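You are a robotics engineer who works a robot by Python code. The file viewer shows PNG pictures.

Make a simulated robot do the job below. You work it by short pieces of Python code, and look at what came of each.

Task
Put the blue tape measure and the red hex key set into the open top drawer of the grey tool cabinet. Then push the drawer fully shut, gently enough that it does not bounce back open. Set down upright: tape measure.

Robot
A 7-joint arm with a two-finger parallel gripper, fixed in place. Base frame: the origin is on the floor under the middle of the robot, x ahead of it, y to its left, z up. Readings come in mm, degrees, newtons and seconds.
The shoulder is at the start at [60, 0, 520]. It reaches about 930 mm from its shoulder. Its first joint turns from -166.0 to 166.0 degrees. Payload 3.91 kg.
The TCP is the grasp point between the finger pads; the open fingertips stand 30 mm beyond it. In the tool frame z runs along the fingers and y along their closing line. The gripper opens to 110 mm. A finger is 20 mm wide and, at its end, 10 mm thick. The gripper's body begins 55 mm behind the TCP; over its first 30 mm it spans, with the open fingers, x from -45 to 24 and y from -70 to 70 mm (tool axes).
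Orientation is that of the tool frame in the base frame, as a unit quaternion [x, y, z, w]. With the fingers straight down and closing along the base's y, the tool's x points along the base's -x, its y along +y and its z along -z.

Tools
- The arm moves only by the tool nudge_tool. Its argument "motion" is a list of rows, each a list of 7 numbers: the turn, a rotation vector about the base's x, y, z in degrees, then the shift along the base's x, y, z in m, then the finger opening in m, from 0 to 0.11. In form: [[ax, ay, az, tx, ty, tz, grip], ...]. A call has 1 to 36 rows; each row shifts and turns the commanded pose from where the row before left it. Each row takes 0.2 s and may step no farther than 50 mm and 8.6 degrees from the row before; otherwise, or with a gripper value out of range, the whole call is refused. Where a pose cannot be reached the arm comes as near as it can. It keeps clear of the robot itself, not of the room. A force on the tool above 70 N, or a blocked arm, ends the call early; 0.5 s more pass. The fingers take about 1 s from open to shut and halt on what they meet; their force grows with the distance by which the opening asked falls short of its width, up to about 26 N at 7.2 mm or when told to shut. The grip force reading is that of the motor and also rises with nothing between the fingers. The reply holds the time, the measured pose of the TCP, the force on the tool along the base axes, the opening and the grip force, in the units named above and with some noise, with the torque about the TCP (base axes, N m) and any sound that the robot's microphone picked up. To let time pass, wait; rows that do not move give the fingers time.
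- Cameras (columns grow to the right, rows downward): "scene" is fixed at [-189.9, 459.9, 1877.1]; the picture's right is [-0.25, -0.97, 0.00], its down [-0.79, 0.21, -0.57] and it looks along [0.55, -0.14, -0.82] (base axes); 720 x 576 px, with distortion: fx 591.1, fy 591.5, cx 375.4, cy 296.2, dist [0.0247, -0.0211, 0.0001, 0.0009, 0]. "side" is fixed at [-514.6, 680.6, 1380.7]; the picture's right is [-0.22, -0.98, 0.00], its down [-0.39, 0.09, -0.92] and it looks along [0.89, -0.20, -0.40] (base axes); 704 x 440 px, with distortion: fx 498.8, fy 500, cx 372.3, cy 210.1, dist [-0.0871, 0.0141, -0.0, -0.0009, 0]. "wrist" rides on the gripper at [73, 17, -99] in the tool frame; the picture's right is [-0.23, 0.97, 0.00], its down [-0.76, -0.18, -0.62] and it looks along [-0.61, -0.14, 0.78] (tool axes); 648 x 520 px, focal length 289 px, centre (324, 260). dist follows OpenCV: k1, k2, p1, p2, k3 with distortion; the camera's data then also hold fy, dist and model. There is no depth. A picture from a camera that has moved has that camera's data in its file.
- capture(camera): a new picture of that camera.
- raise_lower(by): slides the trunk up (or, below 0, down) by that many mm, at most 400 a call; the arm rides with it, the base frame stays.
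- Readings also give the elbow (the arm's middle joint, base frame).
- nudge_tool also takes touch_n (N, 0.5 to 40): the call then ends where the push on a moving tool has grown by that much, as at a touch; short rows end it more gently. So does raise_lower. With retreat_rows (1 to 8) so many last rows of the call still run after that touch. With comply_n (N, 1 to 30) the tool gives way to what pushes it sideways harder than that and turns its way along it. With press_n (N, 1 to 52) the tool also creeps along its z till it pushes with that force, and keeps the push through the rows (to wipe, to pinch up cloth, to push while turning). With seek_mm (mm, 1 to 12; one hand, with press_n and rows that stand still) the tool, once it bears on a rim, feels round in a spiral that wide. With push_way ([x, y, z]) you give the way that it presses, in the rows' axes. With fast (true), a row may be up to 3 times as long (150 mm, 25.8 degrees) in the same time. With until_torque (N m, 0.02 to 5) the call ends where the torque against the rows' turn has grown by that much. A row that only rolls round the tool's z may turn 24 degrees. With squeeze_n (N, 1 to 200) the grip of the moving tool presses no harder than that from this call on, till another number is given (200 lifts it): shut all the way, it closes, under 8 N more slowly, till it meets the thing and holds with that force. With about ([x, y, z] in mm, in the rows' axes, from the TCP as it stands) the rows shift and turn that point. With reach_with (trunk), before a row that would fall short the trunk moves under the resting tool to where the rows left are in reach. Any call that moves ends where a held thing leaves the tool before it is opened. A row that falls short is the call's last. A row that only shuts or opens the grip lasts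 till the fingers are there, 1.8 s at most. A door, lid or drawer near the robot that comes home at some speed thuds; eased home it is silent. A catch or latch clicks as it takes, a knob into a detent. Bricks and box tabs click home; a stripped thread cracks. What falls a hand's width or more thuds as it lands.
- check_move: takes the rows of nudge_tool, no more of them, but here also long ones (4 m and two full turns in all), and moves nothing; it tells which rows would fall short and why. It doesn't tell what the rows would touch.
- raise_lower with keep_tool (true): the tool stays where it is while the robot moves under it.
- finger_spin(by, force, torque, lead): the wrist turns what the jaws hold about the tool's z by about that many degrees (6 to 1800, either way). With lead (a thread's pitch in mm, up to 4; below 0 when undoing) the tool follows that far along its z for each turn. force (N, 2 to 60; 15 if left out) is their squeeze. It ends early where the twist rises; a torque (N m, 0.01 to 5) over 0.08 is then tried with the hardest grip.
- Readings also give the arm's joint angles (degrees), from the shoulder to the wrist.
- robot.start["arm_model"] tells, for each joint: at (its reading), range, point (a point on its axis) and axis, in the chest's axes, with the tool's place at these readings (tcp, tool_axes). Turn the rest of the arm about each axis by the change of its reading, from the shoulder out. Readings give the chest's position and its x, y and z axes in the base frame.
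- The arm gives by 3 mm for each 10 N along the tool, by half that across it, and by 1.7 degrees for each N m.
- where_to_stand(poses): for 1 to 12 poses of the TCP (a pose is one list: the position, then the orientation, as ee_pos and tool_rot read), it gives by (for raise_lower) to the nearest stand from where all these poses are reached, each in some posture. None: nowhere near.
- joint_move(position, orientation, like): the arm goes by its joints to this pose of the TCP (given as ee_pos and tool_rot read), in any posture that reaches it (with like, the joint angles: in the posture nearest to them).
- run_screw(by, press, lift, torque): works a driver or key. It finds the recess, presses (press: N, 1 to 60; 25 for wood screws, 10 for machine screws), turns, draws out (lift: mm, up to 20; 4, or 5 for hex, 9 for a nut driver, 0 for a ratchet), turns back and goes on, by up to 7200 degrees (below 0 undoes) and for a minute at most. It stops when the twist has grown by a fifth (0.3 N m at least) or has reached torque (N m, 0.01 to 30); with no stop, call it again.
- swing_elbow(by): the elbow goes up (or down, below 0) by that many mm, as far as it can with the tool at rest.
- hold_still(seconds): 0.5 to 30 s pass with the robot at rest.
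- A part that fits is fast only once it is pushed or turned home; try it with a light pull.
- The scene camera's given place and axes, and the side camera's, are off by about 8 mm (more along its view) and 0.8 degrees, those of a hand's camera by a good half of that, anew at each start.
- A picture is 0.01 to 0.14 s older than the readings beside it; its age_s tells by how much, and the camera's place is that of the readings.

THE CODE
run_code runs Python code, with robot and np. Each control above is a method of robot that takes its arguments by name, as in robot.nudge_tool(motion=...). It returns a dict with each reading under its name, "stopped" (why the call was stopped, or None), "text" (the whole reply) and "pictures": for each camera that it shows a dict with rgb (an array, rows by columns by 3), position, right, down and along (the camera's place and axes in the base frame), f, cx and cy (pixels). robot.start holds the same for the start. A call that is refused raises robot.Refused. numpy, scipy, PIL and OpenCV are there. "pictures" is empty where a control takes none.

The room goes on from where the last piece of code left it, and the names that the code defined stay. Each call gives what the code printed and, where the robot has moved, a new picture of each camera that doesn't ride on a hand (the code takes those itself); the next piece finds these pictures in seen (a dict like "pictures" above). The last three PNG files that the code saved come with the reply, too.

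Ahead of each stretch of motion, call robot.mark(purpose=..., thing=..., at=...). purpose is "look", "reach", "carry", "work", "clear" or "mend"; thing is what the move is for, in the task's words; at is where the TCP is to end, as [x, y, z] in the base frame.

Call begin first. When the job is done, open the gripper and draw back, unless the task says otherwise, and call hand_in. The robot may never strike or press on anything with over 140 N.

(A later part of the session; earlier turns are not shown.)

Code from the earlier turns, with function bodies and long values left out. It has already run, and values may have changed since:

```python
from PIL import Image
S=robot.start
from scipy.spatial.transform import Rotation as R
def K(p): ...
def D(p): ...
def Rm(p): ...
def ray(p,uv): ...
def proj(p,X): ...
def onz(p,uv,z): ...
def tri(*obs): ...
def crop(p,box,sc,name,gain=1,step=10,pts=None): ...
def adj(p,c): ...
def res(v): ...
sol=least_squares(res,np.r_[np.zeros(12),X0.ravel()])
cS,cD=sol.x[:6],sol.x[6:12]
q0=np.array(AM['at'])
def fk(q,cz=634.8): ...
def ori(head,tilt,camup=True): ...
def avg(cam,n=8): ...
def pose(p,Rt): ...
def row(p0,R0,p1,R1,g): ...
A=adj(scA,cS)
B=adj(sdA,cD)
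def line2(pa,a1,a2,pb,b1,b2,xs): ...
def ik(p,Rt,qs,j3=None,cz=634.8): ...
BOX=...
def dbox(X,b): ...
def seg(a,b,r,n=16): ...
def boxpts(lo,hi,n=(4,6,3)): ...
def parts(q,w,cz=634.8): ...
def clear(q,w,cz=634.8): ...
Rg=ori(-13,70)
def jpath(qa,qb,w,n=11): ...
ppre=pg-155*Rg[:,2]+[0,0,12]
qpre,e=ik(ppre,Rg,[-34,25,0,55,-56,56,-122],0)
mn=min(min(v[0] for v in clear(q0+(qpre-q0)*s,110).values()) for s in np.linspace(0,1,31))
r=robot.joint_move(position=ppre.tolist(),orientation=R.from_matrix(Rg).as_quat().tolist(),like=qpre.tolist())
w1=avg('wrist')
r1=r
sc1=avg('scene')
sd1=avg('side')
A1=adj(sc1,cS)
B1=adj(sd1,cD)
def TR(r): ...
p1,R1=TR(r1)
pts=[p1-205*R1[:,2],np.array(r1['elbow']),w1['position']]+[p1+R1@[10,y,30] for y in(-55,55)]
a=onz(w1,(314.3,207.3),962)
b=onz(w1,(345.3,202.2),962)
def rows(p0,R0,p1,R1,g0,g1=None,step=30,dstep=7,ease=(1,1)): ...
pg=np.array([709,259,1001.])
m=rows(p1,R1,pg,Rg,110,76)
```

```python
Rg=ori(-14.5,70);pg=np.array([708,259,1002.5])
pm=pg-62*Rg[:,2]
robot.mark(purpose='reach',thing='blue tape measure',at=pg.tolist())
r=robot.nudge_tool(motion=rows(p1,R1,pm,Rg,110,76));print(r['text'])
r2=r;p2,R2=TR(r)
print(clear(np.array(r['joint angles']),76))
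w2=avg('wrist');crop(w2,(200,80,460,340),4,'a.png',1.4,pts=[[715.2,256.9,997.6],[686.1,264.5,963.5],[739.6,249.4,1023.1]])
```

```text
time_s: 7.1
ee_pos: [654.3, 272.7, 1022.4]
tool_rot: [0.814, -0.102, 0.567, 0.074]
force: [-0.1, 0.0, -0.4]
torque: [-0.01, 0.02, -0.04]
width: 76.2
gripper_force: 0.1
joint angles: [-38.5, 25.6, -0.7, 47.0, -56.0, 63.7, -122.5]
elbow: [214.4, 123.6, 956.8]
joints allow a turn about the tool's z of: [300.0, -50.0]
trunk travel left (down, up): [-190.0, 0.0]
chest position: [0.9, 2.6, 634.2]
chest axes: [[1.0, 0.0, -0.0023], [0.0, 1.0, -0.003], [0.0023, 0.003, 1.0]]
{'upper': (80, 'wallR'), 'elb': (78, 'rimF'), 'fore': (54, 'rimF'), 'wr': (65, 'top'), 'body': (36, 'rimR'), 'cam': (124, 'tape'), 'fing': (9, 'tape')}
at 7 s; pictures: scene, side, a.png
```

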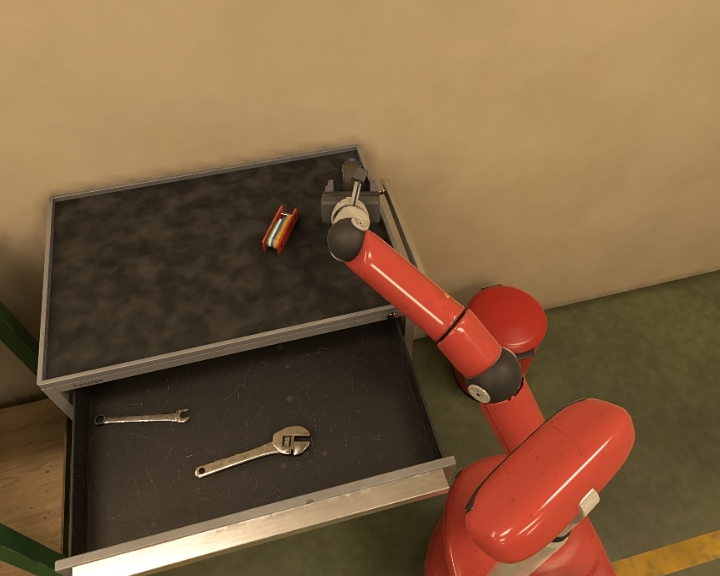

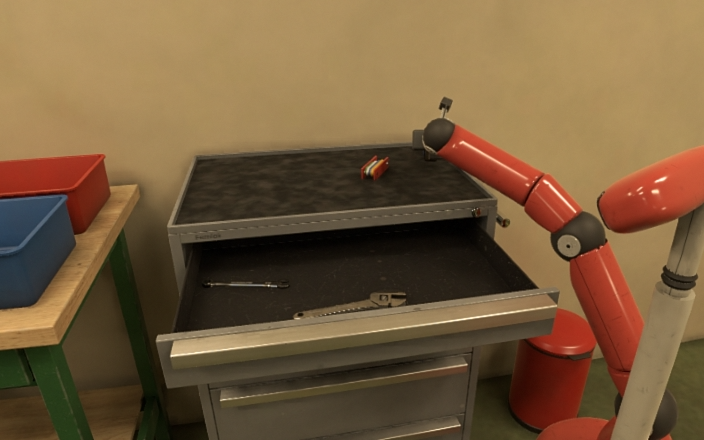

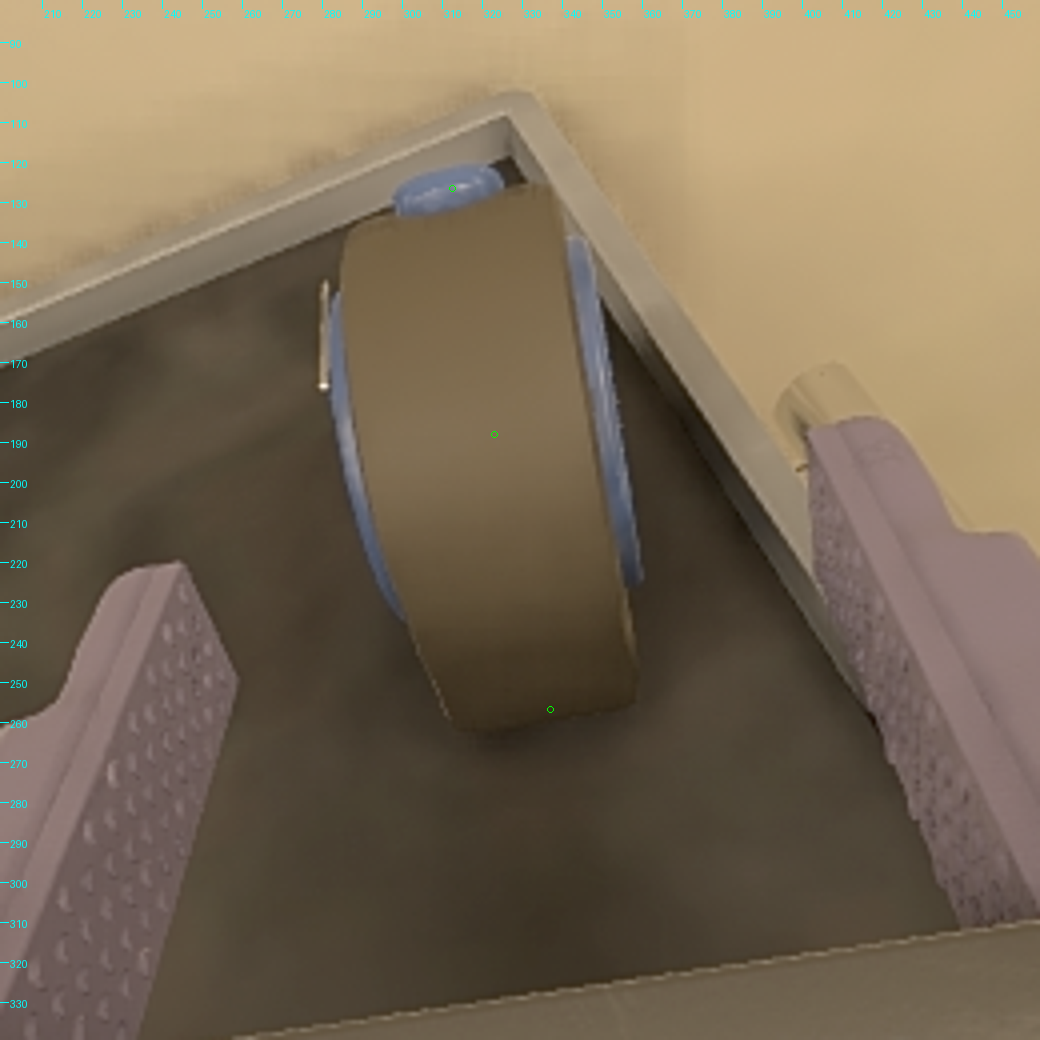

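```python
w0=S['pictures']['wrist']
def camR(p): return Rm(p).T
RC=R1.T@camR(w1);PC=R1.T@(w1['position']-p1);print(PC,RC.round(3))
def now():
    c=robot.capture(camera='wrist');p=c['pictures']['wrist']
    Rt=R.from_matrix(camR(p)@RC.T).as_matrix();return p['position']-Rt@PC,Rt
print(robot.capture(camera='wrist').keys(),now()[0],pm)
pc,Rc=now()
pg=np.array([708,260.3,1002.5])
m=rows(pc,Rc,pg,Rg,76,76,step=16)
print(robot.check_move(motion=m)['text'])
r=robot.nudge_tool(motion=m);print(r['text'])
print(clear(np.array(r['joint angles']),76))
assert r['stopped'] is None and np.linalg.norm(np.array(r['ee_pos'])-pg)<5 and np.linalg.norm(r['force'])<4
r=robot.nudge_tool(motion=[[0,0,0,0,0,0,0]]);print(r['text']);r3=r
w3=avg('wrist');crop(w3,(200,80,460,380),3,'a.png',1.4)
sd=avg('side');crop(sd,(400,90,620,290),4,'b.png',1.4)
```

```text
[ 72.78575882  19.38365679 -99.22221103] [[-0.226 -0.764 -0.605]
 [ 0.974 -0.177 -0.14 ]
 [-0.001 -0.621  0.784]]
dict_keys(['stopped', 'text', 'taken', 'pictures']) [ 652.97425752  274.64124902 1023.52203456] [ 651.594806    273.58737502 1023.70524889]
every row is in reach
time_s: 8.7
ee_pos: [708.2, 258.1, 1001.6]
tool_rot: [0.812, -0.102, 0.57, 0.075]
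force: [0.6, -0.3, 0.3]
torque: [0.01, 0.0, 0.02]
width: 76.2
gripper_force: 0.0
joint angles: [-33.6, 32.4, -0.2, 39.6, -53.5, 60.4, -125.7]
elbow: [255.5, 127.2, 929.3]
joints allow a turn about the tool's z of: [310.0, -50.0]
trunk travel left (down, up): [-190.0, 0.0]
chest position: [1.7, 2.2, 635.2]
chest axes: [[1.0, 0.0, -0.0025], [0.0, 1.0, -0.0028], [0.0025, 0.0028, 1.0]]
{'upper': (67, 'wallR'), 'elb': (30, 'rimF'), 'fore': (15, 'rimF'), 'wr': (29, 'tape'), 'body': (14, 'rimR'), 'cam': (74, 'tape'), 'fing': (1, 'tape')}
time_s: 9.5
ee_pos: [706.6, 258.9, 1001.3]
tool_rot: [0.812, -0.103, 0.57, 0.073]
force: [-0.3, -0.2, 0.6]
mean force: [-0.17, -0.11, 0.16]
torque: [0.02, -0.07, 0.0]
width: 31.8
gripper_force: 25.7
joint angles: [-33.6, 32.2, -0.2, 39.8, -53.4, 60.3, -125.5]
elbow: [252.6, 128.8, 929.0]
joints allow a turn about the tool's z of: [310.0, -50.0]
trunk travel left (down, up): [-190.0, 0.0]
chest position: [1.7, 2.2, 635.2]
chest axes: [[1.0, 0.0, -0.0025], [0.0, 1.0, -0.0028], [0.0025, 0.0028, 1.0]]
at 10 s; pictures: scene, side, a.png, b.png
```

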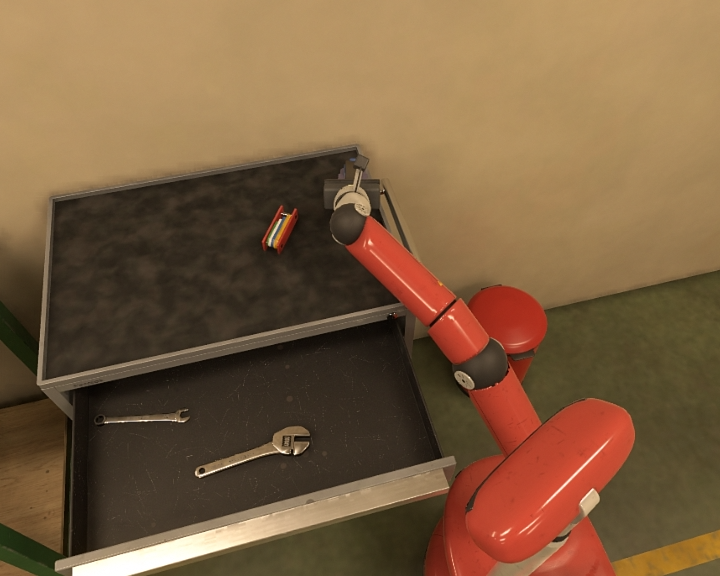

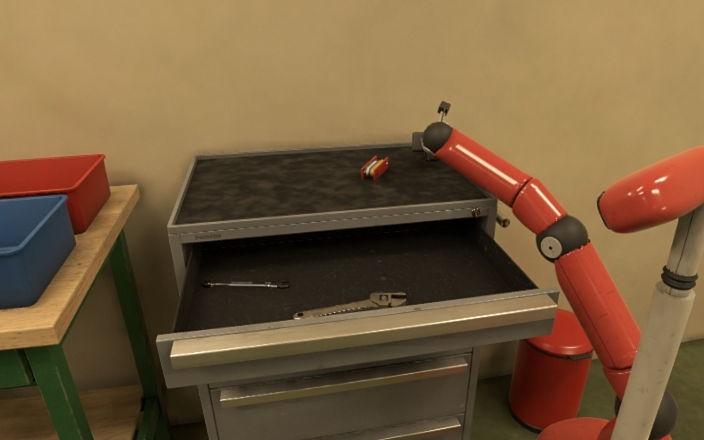

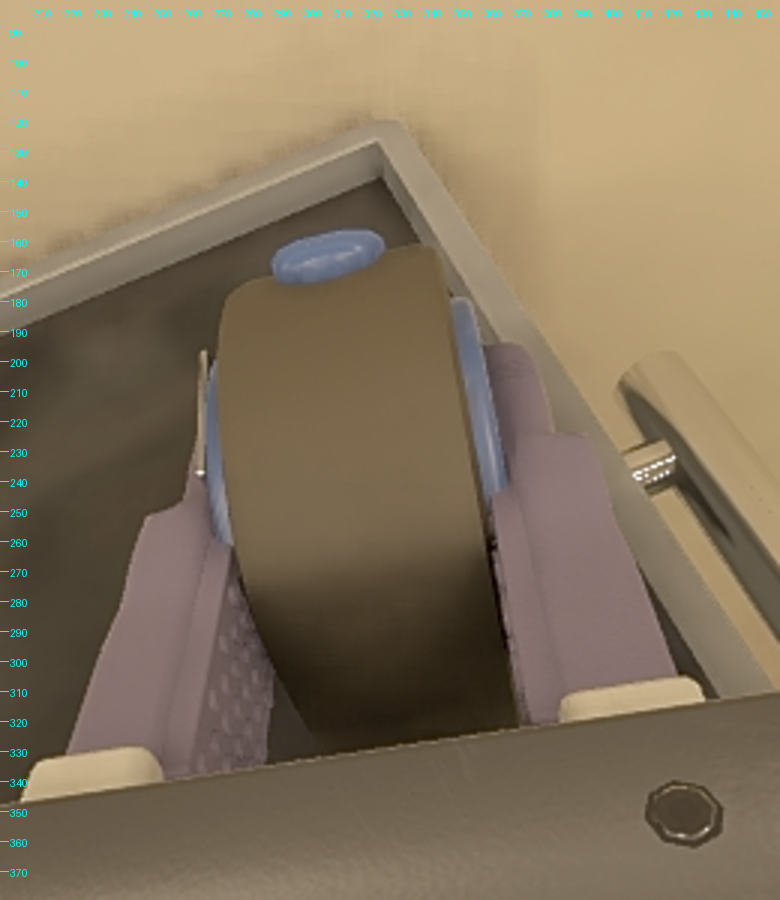

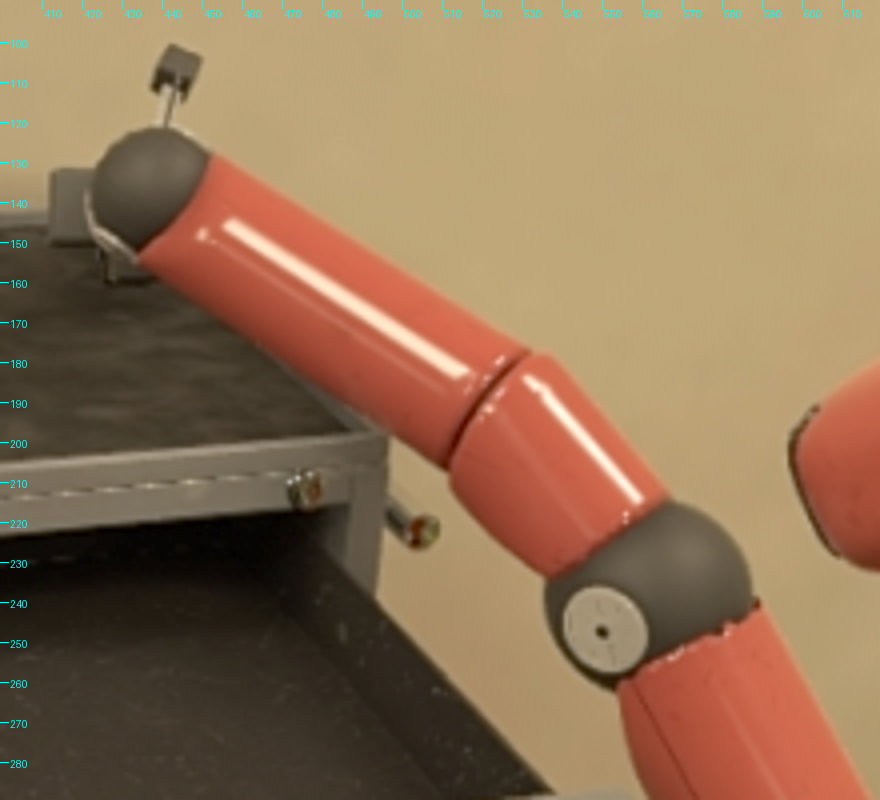

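```python
from scipy.interpolate import BSpline
cmd=[ppre+(pm-p1)+(pg-pc), (Rg@Rc.T)@(Rg@R1.T)@ori(-13,70)]
print(cmd[0],now()[0])
def path(W,step=36,dstep=6.5,ramp=2):
    # W: control points [x,y,z,heading,tilt,grip]; smooth B-spline, eased ends
    W=np.array(W,float);k=min(2,len(W)-1)
    kn=np.r_[[0]*k,np.linspace(0,1,len(W)-k+1),[1]*k]
    C=BSpline(kn,W,k)(np.linspace(0,1,600));d=np.diff(C,axis=0)
    s=np.r_[0,np.cumsum(np.maximum(np.linalg.norm(d[:,:3],axis=1)/step,np.linalg.norm(d[:,3:5],axis=1)/dstep)+1e-9)]
    rp=[(i+1)/(ramp+1) for i in range(ramp)]
    w=np.array(rp+[1]*max(0,int(np.ceil(s[-1]-ramp)))+rp[::-1]);u=np.cumsum(w)/w.sum()*s[-1]
    return np.array([np.interp(u,s,C[:,j]) for j in range(6)]).T
def torows(Pth):
    p,Rt=cmd;m=[]
    for x in Pth:
        Rn=ori(x[3],x[4]);m.append(row(p,Rt,x[:3],Rn,float(np.clip(x[5]/1000,0,.11))));p,Rt=x[:3],Rn
    return m
def sim(Pth,q,w=None,held=None):
    q=np.array(q,float)
    for x in Pth:
        Rt=ori(x[3],x[4]);q,e=ik(x[:3],Rt,q);c=clear(q,w or x[5])
        if held is not None:
            X=held@Rt.T+x[:3];c['held']=min((round(float(dbox(X,b).min())),n) for n,b in BOX.items())
        ks=sorted(c,key=lambda k:c[k][0])[:3]
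        print(x.round(),q.round(),round(e,1),[(k,c[k]) for k in ks])
    return q
def go(Pth,**kw):
    global cmd
    r=robot.nudge_tool(motion=torows(Pth),**kw);print(r['text'])
    cmd=[Pth[-1][:3].copy(),ori(*Pth[-1][3:5])] if r['stopped'] is None else list(TR(r))
    return r
BOX.pop('tape')
u=ori(-14.5,90)[:,2];n_=ori(-14.5,90)[:,1]
tapeP=np.array([[715,257,0]+u*a+n_*b+[0,0,z] for a in(-36,0,42) for b in(-18,18) for z in(957,992,1028)]);tapeH=(tapeP-cmd[0])@Rg
c0=cmd[0]
P1=path([[*c0,-14.5,70,0],[c0[0]-8,c0[1]+2,c0[2]+18,-14.5,70,0],[610,290,1055,-5,70,0],[400,410,1060,38,70,0],[318,448,1050,50,70,0],[318,448,925,50,70,0]])
sim(P1,r3['joint angles'],32,tapeH)
print(robot.check_move(motion=torows(P1))['text'])
```

```text
[ 707.30125271  258.2107771  1001.79633654] [ 706.92950427  259.29140528 1002.97299011]
[ 701.  260. 1011.  -14.   70.    0.] [ -34.   33.    0.   37.  -53.   62. -127.] 0.0 [('held', (9, 'sideR')), ('fore', (16, 'rimF')), ('body', (21, 'rimR'))]
[ 683.  266. 1024.  -13.   70.    0.] [ -35.   30.    1.   39.  -53.   62. -128.] 0.0 [('held', (21, 'rimR')), ('fore', (34, 'rimF')), ('body', (34, 'rimR'))]
[ 653.  276. 1038.  -10.   70.    0.] [ -36.   25.    2.   45.  -53.   61. -127.] 0.0 [('held', (36, 'top')), ('body', (43, 'hex')), ('fing', (55, 'rimR'))]
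[ 622.  288. 1047.   -5.   70.    0.] [ -38.   20.    3.   52.  -53.   59. -127.] 0.0 [('held', (45, 'top')), ('body', (47, 'hex')), ('fing', (69, 'rimR'))]
[ 592.  303. 1052.   -0.   70.    0.] [ -39.   15.    5.   58.  -52.   56. -128.] 0.0 [('held', (50, 'top')), ('body', (64, 'rimR')), ('fing', (65, 'hex'))]
[ 561.  319. 1055.    5.   70.    0.] [ -39.   11.    6.   63.  -50.   53. -129.] 0.0 [('held', (46, 'hex')), ('fing', (56, 'hex')), ('body', (71, 'rimR'))]
[ 531.  335. 1057.   11.   70.    0.] [ -40.    7.    8.   68.  -48.   50. -132.] 0.0 [('held', (30, 'hex')), ('fing', (58, 'hex')), ('body', (76, 'top'))]
[ 501.  352. 1058.   17.   70.    0.] [ -40.    4.    9.   71.  -44.   47. -135.] 0.0 [('held', (43, 'hex')), ('body', (69, 'rimF')), ('fing', (77, 'hex'))]
[ 471.  369. 1058.   23.   70.    0.] [ -41.    2.   10.   74.  -40.   44. -138.] 0.0 [('held', (56, 'top')), ('body', (68, 'rimF')), ('fing', (81, 'top'))]
[ 441.  386. 1058.   29.   70.    0.] [ -42.   -1.   11.   77.  -36.   41. -143.] 0.0 [('held', (47, 'rimF')), ('body', (68, 'rimF')), ('fing', (82, 'top'))]
[ 411.  402. 1058.   35.   70.    0.] [ -44.   -2.   12.   79.  -31.   39. -147.] 0.0 [('held', (46, 'rimF')), ('body', (68, 'rimF')), ('fing', (72, 'rimF'))]
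[ 381.  418. 1057.   41.   70.    0.] [ -45.   -4.   13.   81.  -27.   37. -151.] 0.0 [('held', (45, 'rimF')), ('body', (70, 'rimF')), ('fing', (70, 'rimF'))]
[ 350.  433. 1052.   45.   70.    0.] [ -47.   -5.   13.   83.  -24.   36. -153.] 0.0 [('held', (41, 'rimF')), ('fing', (66, 'rimF')), ('body', (76, 'rimF'))]
[ 331.  442. 1027.   48.   70.    0.] [ -48.   -7.   14.   89.  -25.   31. -152.] 0.0 [('held', (21, 'rimF')), ('fing', (45, 'rimF')), ('body', (69, 'rimF'))]
[322. 446. 994.  49.  70.   0.] [ -47.   -8.   16.   96.  -27.   26. -148.] 0.0 [('held', (23, 'rimF')), ('fing', (30, 'rimF')), ('body', (65, 'rimF'))]
[319. 448. 959.  50.  70.   0.] [ -45.   -9.   18.  102.  -32.   21. -143.] 0.0 [('held', (27, 'rimF')), ('fing', (28, 'rimF')), ('body', (59, 'rimF'))]
[318. 448. 936.  50.  70.   0.] [ -42.   -9.   21.  106.  -37.   17. -137.] 0.0 [('held', (28, 'rimF')), ('fing', (30, 'top')), ('body', (51, 'wrench'))]
[318. 448. 925.  50.  70.   0.] [ -40.   -9.   22.  107.  -40.   16. -134.] 0.0 [('held', (27, 'floor')), ('fing', (31, 'top')), ('body', (41, 'wrench'))]
every row is in reach
at 10 s; pictures: scene, side
```

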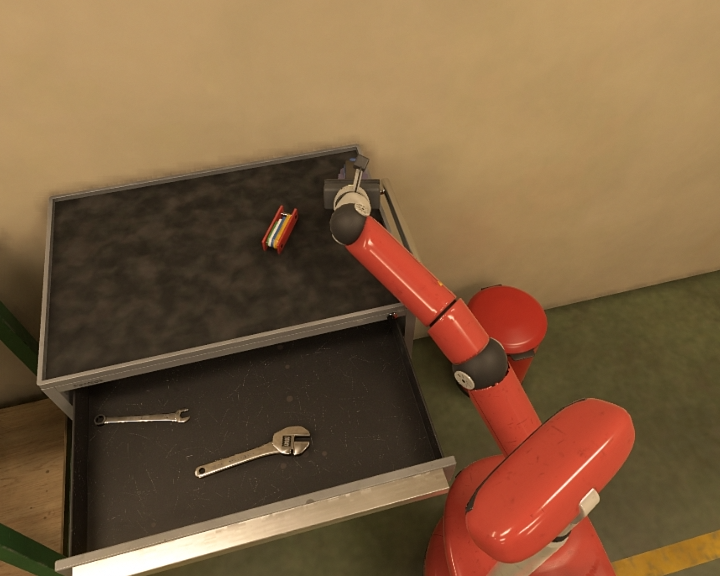

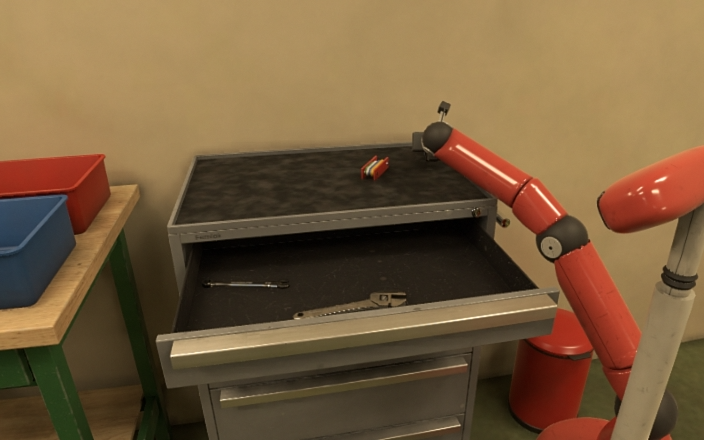

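```python
P1=path([[*c0,-14.5,70,0],[c0[0]-2,c0[1]+.5,c0[2]+18,-14.5,70,0],[610,288,1058,-5,70,0],[400,405,1064,38,70,0],[312,446,1058,49,70,0],[316,448,1000,50,70,0],[318,448,925,50,70,0]],ramp=3)
robot.mark(purpose='carry',thing='blue tape measure',at=[318,448,898])
r=go(P1);r4=r
print(clear(np.array(r['joint angles']),32))
w4=avg('wrist');crop(w4,(0,0,648,520),2,'a.png',1.5,step=20,pts=[[391,400,967],[391,500,967],[391,600,967],[391,400,931.6],[391,500,931.6],[391,600,931.6],[217.6,652,858.8],[362.6,823.3,856.3],[226.8,499.2,867.2]])
crop(w4,(200,80,460,380),3,'b.png',1.4)
```

```text
time_s: 14.3
ee_pos: [317.1, 447.3, 925.7]
tool_rot: [0.744, 0.345, 0.52, -0.238]
force: [0.3, -0.9, -2.4]
torque: [-0.01, 0.03, -0.02]
width: 31.7
gripper_force: 26.2
joint angles: [-38.9, -9.8, 23.1, 107.3, -37.8, 16.3, -135.6]
elbow: [28.8, -7.6, 1008.7]
joints allow a turn about the tool's z of: [230.0, -40.0]
trunk travel left (down, up): [-190.0, 0.0]
chest position: [1.0, 2.2, 634.4]
chest axes: [[1.0, 0.0, -0.0002], [0.0, 1.0, -0.0025], [0.0002, 0.0025, 1.0]]
{'upper': (192, 'front'), 'elb': (129, 'front'), 'fore': (51, 'wallR'), 'wr': (58, 'wallR'), 'body': (44, 'wrench'), 'cam': (104, 'rimF'), 'fing': (31, 'top')}
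at 14 s; pictures: scene, side, a.png, b.png
```

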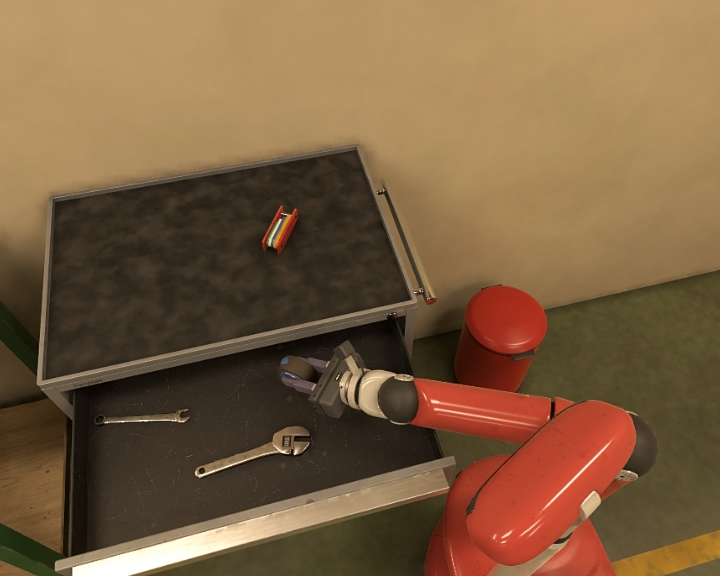

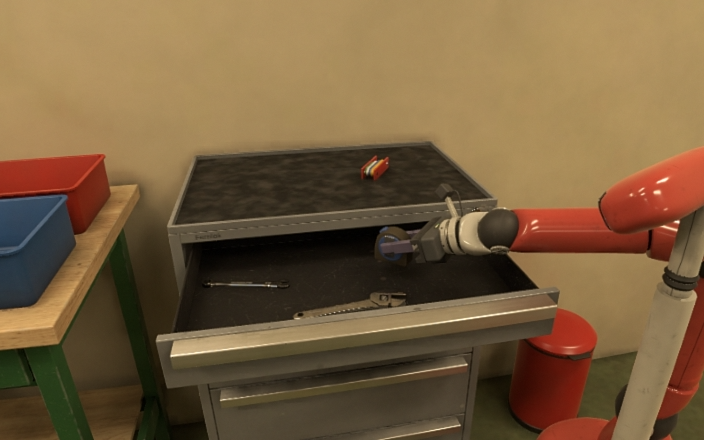

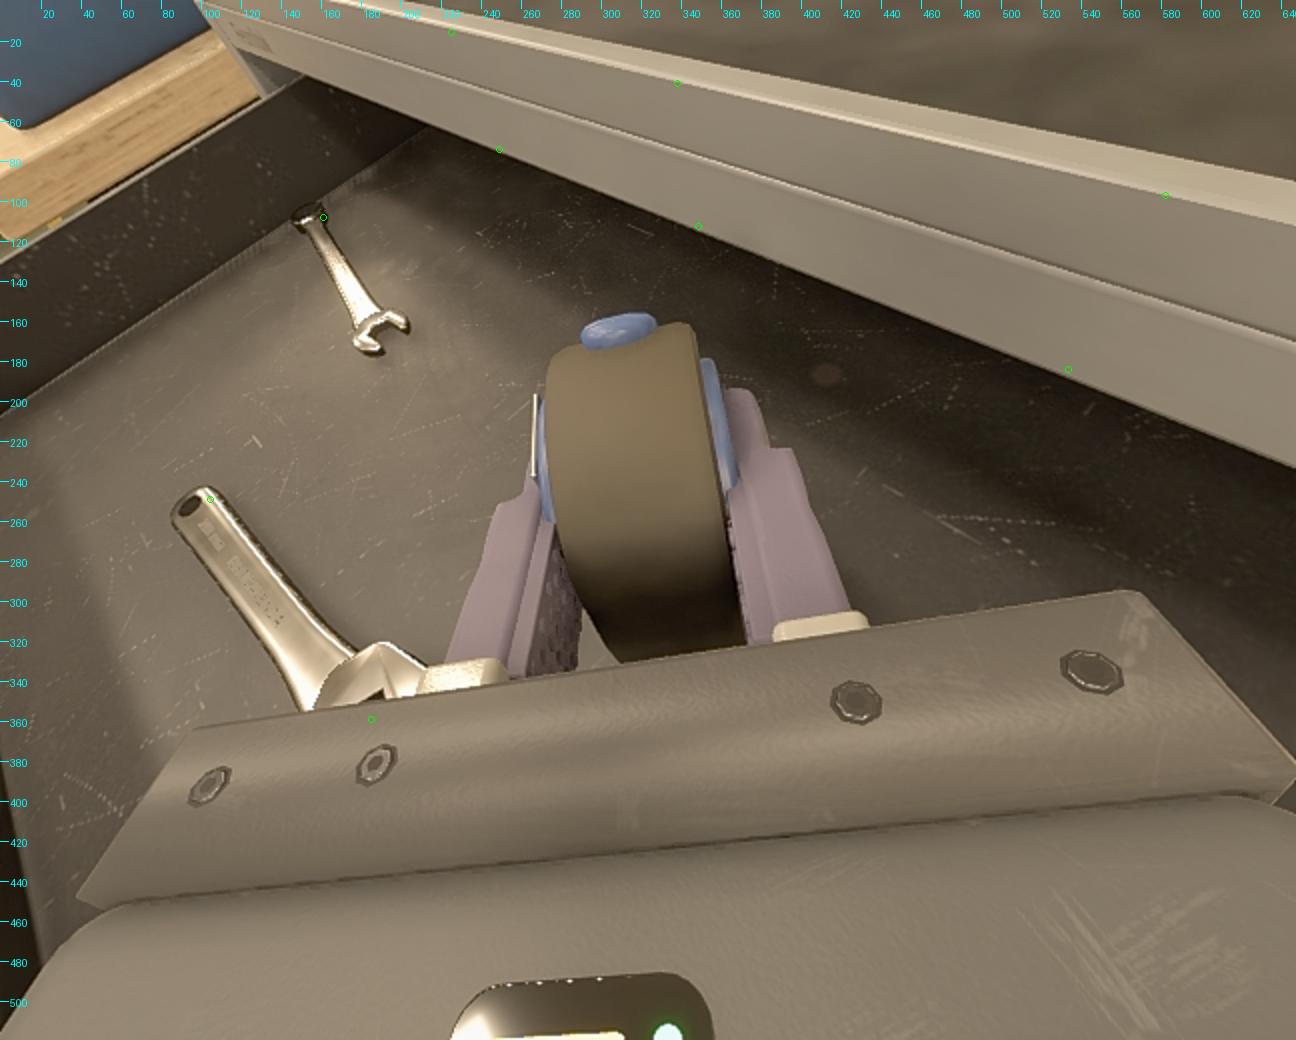

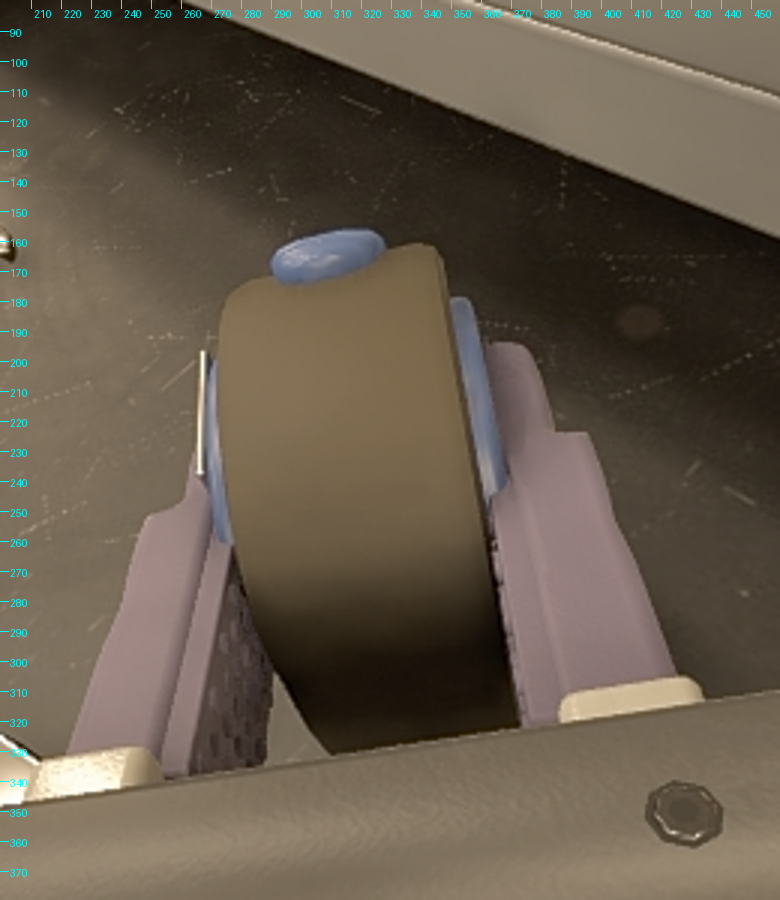

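```python
print('hole',tri((A,(201,470.3)),(B,(300,314.3)),(w4,(94.5,251.5))),'ring',tri((A,(99.3,419.3)),(B,(206,282.8)),(w4,(154,105))))
r=robot.nudge_tool(motion=[[0,0,0,0,0,-.004,0]]*3+[[0,0,0,0,0,-.002,0]]*11,touch_n=3);print(r['text']);r5=r
print(clear(np.array(r['joint angles']),32))
sd=avg('side');crop(sd,(350,190,530,320),6,'a.png',1.7)
w5=avg('wrist');crop(w5,(200,80,460,380),3,'b.png',1.4)
```

```text
hole (array([213.1, 651.4, 863.7]), [2.4, 1.2, 1.6]) ring (array([357.7, 822.1, 862.1]), [2.3, 3.0, 2.1])
time_s: 17.8
ee_pos: [317.6, 448.2, 894.6]
tool_rot: [0.743, 0.345, 0.521, -0.24]
force: [0.5, 0.5, -1.0]
torque: [0.07, -0.06, -0.02]
width: 31.7
gripper_force: 26.4
joint angles: [-30.6, -10.2, 30.7, 112.2, -48.9, 11.6, -123.0]
elbow: [18.5, 2.0, 1009.0]
joints allow a turn about the tool's z of: [240.0, -60.0]
trunk travel left (down, up): [-190.0, 0.0]
chest position: [1.0, 2.1, 634.3]
chest axes: [[1.0, 0.0, -0.0001], [0.0, 1.0, -0.0024], [0.0001, 0.0024, 1.0]]
stopped in row 14: the force on the tool changed by as much as was asked; the commanded pose now lies on the row's line, as far along as the tool got
{'upper': (190, 'front'), 'elb': (118, 'front'), 'fore': (24, 'wallR'), 'wr': (32, 'wallR'), 'body': (20, 'floor'), 'cam': (91, 'rimF'), 'fing': (24, 'floor')}
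at 18 s; pictures: scene, side, a.png, b.png
```

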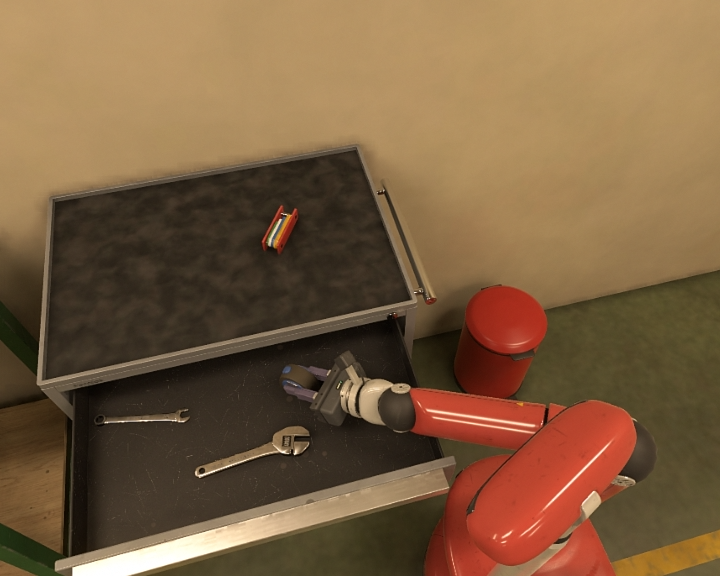

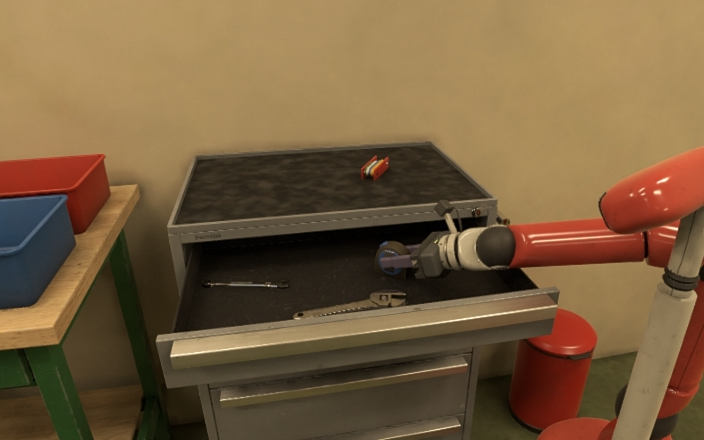

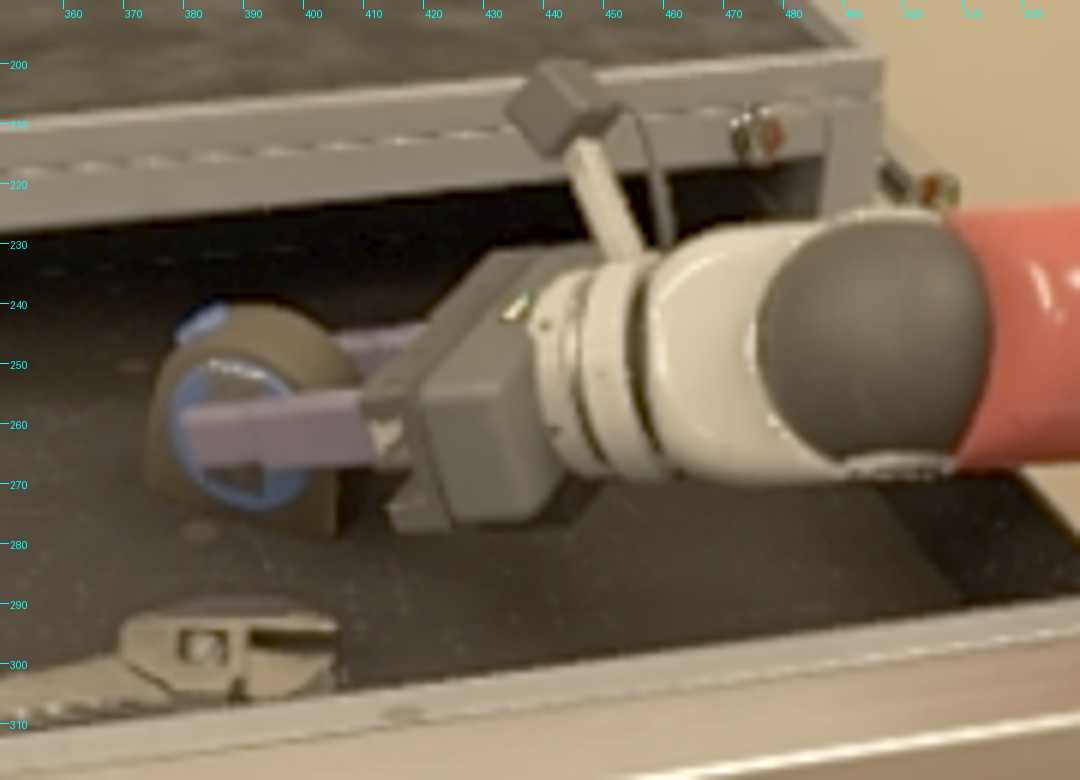

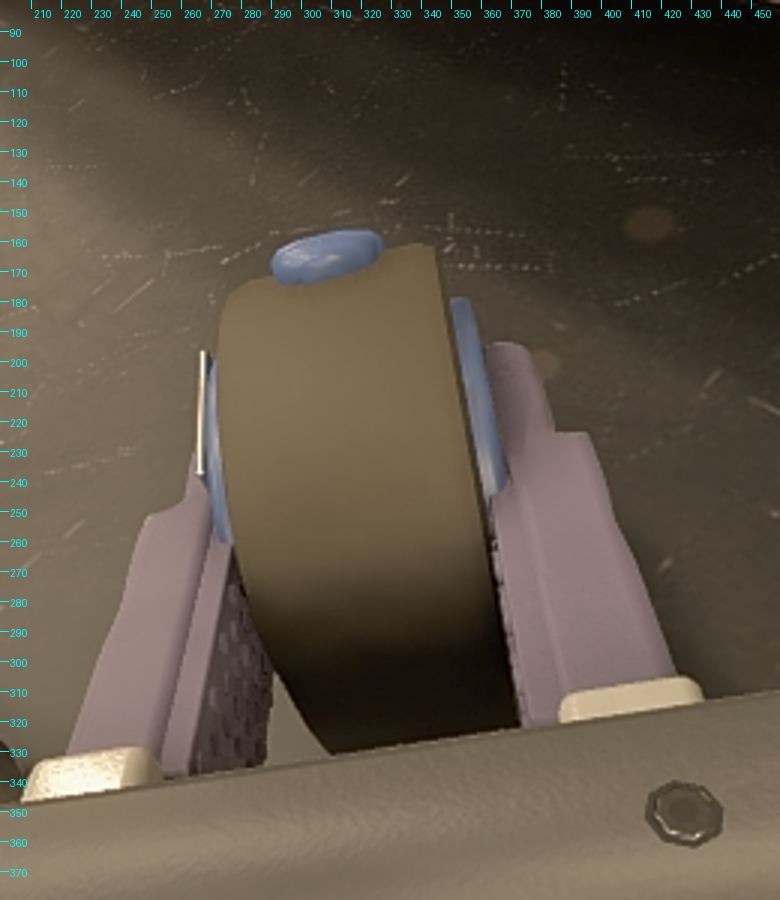

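```python
cmd=[np.array([318,448,894.6]),ori(50,70)]
ZM=959
BOX['top']=([392,212,930],[852,884,ZM]);BOX['rimF']=([391,212,950],[401,884,970]);BOX['rimR']=([391,212,950],[852,221,970])
zt=ori(50,70)[:,2]
c0=cmd[0]
P2=path([[*c0,50,70,62],[*(c0-14*zt+[0,0,45]),50,70,62],[*(c0-22*zt+[0,0,80]),50,70,66],[305,420,1025,50,70,100]])
qe=sim(P2,r5['joint angles'])
Rh=ori(57,60);ph=np.array([627,419,987.])
hpre=ph-105*Rh[:,2]
qh,e=ik(hpre,Rh,[-25,22,0,55,-145,-50,-35],10);print(hpre,qh,e)
jpath(qe,qh,110)
q,e=ik(ph,Rh,qh,10);print(q,e,clear(q,110))
```

```text
[316. 446. 905.  50.  70.  62.] [ -34.  -10.   27.  111.  -44.   13. -128.] 0.0 [('body', (29, 'floor')), ('fore', (32, 'wallR')), ('fing', (33, 'floor'))]
[313. 442. 927.  50.  70.  62.] [ -40.  -11.   22.  108.  -37.   16. -136.] 0.0 [('fing', (24, 'top')), ('body', (47, 'wrench')), ('fore', (50, 'wallR'))]
[308. 436. 960.  50.  70.  64.] [ -45.  -12.   18.  104.  -30.   21. -144.] 0.0 [('fing', (27, 'rimF')), ('body', (69, 'rimF')), ('fore', (73, 'front'))]
[305. 429. 993.  50.  70.  77.] [ -48.  -12.   14.   99.  -25.   26. -150.] 0.0 [('fing', (29, 'rimF')), ('body', (79, 'rimF')), ('fore', (98, 'front'))]
[ 305.  423. 1014.   50.   70.   92.] [ -50.  -12.   13.   96.  -22.   29. -154.] 0.0 [('fing', (34, 'rimF')), ('body', (84, 'rimF')), ('fore', (115, 'front'))]
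[ 305.  420. 1025.   50.   70.  100.] [ -50.  -12.   12.   94.  -21.   31. -155.] 0.0 [('fing', (41, 'rimF')), ('body', (87, 'rimF')), ('fore', (123, 'front'))]
[ 577.47451978  342.73744819 1039.5       ] [ -18.81676994   19.11962698   10.           48.93913997 -153.34197939  -59.6436725   -32.52300102] 5.890430404129652e-11
0.0 [ 305.  420. 1025.] [ 0.6   0.72 -0.34] fing (39, 'rimF')
0.1 [ 349.  425. 1077.] [ 0.68  0.72 -0.14] body (79, 'rimF')
0.2 [ 381.  429. 1123.] [0.69 0.72 0.04] body (104, 'rimF')
0.3 [ 402.  433. 1160.] [0.64 0.74 0.18] body (126, 'rimF')
0.4 [ 417.  438. 1182.] [0.56 0.78 0.26] fore (143, 'rimF')
0.5 [ 430.  442. 1189.] [0.48 0.84 0.27] fore (135, 'rimF')
0.6 [ 447.  444. 1179.] [0.41 0.89 0.2 ] fore (127, 'rimF')
0.7 [ 471.  439. 1155.] [0.37 0.93 0.07] fore (118, 'rimF')
0.8 [ 502.  422. 1121.] [ 0.37  0.92 -0.11] body (109, 'rimF')
0.9 [ 538.  391. 1080.] [ 0.41  0.86 -0.3 ] fing (76, 'hex')
1.0 [ 577.  343. 1039.] [ 0.47  0.73 -0.5 ] fing (45, 'hex')
[ -25.937238     32.73998695   10.           36.42300896 -160.00391203  -56.39908975  -27.93072754] 2.410338552229712e-13 {'upper': (87, 'wallR'), 'elb': (37, 'rimF'), 'fore': (24, 'rimF'), 'wr': (23, 'hex'), 'body': (10, 'hex'), 'cam': (97, 'hex'), 'fing': (-9, 'hex')}
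at 18 s; pictures: none, as the robot has not moved
```

```python
robot.mark(purpose='clear',thing='blue tape measure',at=[305,420,1025])
P2=path([[*c0,50,70,62],[*(c0-14*zt+[0,0,45]),50,70,62],[*(c0-22*zt+[0,0,80]),50,70,70],[305,420,1025,50,70,110]])
r=robot.nudge_tool(motion=[[0,0,0,0,0,0,.062]]);print(r['width'],r['force'])
assert r['width']>58
r=go(P2)
qh,e=ik(hpre,Rh,[-25,22,0,55,-145,-50,-35],-4)
qa=np.array(r['joint angles'])
mn=min(min(v[0] for v in clear(qa+(qh-qa)*s,110).values()) for s in np.linspace(0,1,31));print(qh,mn)
assert mn>25
robot.mark(purpose='reach',thing='red hex key set',at=ph.tolist())
r=robot.joint_move(position=hpre.tolist(),orientation=R.from_matrix(Rh).as_quat().tolist(),like=qh.tolist());print(r['text']);r6=r
cmd=[hpre.copy(),Rh]
w6=avg('wrist');crop(w6,(180,60,480,300),4,'a.png',1.4,pts=sol.x[12:].reshape(-1,3)[-6:])
```

```text
61.6 [0.0, -0.3, 0.0]
time_s: 20.6
ee_pos: [303.4, 418.8, 1024.9]
tool_rot: [0.74, 0.348, 0.521, -0.244]
force: [-0.9, -1.1, 0.0]
torque: [0.02, -0.01, -0.01]
width: 109.6
gripper_force: 0.0
joint angles: [-52.6, -12.3, 10.1, 93.8, -21.4, 30.6, -155.1]
elbow: [25.7, -30.4, 1008.4]
joints allow a turn about the tool's z of: [260.0, -20.0]
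trunk travel left (down, up): [-190.0, 0.0]
chest position: [0.9, 1.9, 634.4]
chest axes: [[1.0, 0.0, 0.0], [0.0, 1.0, -0.0021], [0.0, 0.0021, 1.0]]
[ -27.06077243   18.97650292   -4.           48.94128558 -145.80707733  -61.11613659  -35.40716379] 41
time_s: 24.6
ee_pos: [577.9, 342.9, 1040.3]
tool_rot: [0.761, 0.413, 0.44, -0.239]
force: [0.0, -0.3, -0.5]
torque: [-0.01, -0.01, 0.01]
width: 109.6
gripper_force: 0.1
joint angles: [-28.0, 18.5, -5.7, 49.4, -144.7, -61.1, -35.9]
elbow: [196.0, 67.3, 977.4]
trunk travel left (down, up): [-190.0, 0.0]
chest position: [0.8, 2.6, 634.0]
chest axes: [[1.0, 0.0, -0.0018], [0.0, 1.0, -0.0023], [0.0018, 0.0023, 1.0]]
at 25 s; pictures: scene, side, a.png
```

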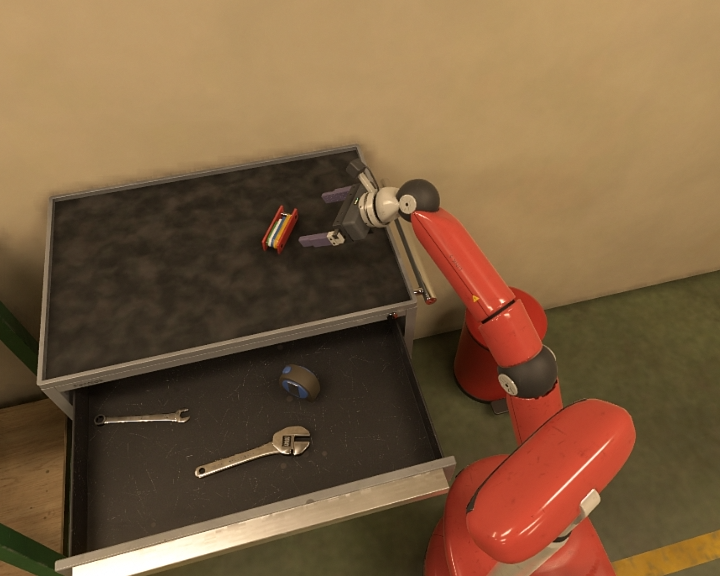

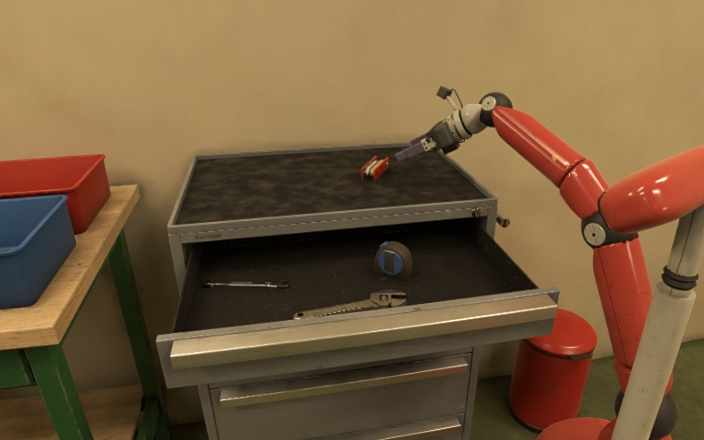

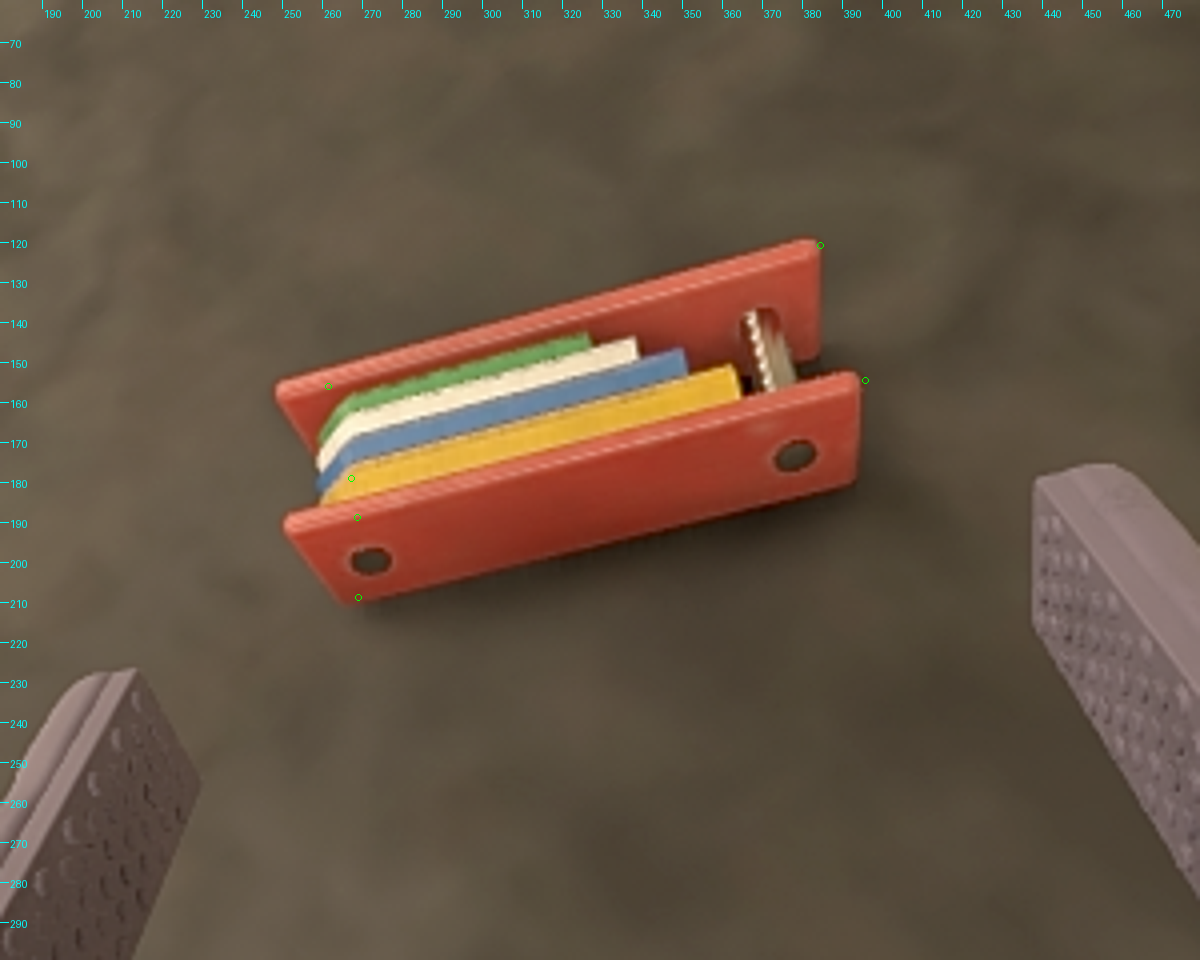

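```python
sc6=avg('scene');sd6=avg('side')
PCn=np.array([73,17,-99.])
def tool_of(w):
    Rt=R.from_matrix(camR(w)@RC.T).as_matrix();return w['position']-Rt@PCn,Rt
for w,r_ in((w0,S),(w1,r1),(w2,r2),(w3,r3),(w4,r4),(w5,r5),(w6,r6)):
    p_,R_=TR(r_);print((R_.T@(w['position']-p_)).round(1),np.degrees(R.from_matrix(R_.T@camR(w)@RC.T).as_rotvec()).round(2))
p6,R6=tool_of(w6)
pts=[p6+R6@[x,y,30] for x in(-10,10) for y in(-55,55)]+[p6-205*R6[:,2]]
crop(adj(sc6,cS),(290,150,450,260),7,'a.png',1.4,pts=pts)
crop(adj(sd6,cD),(385,80,525,180),8,'b.png',1.4,pts=pts)
print(proj(adj(sc6,cS),pts).round(1),proj(adj(sd6,cD),pts).round(1))
crop(w6,(240,110,400,220),8,'c.png',1.4)
```

```text
[ 72.3  16.5 -98.6] [ 0.1  -0.12  0.12]
[ 72.8  19.4 -99.2] [ 0. -0. -0.]
[  73.3   18.1 -101.1] [ 0.07 -0.09  0.13]
[ 74.7  19.  -99.4] [-0.05 -0.15  0.12]
[ 74.6  17.5 -99. ] [ 0.27 -0.12  0.09]
[ 72.8  16.1 -99.5] [ 0.05 -0.31  0.01]
[ 72.   17.1 -99.3] [ 0.07 -0.11  0.02]
[[304.6 243.8]
 [324.9 203.7]
 [298.8 236.5]
 [319.6 196.4]
 [417.1 200.4]] [[398.9 160.8]
 [412.6 147.8]
 [394.9 153. ]
 [408.9 140.6]
 [494.6 108.5]]
at 25 s; pictures: a.png, b.png, c.png
```

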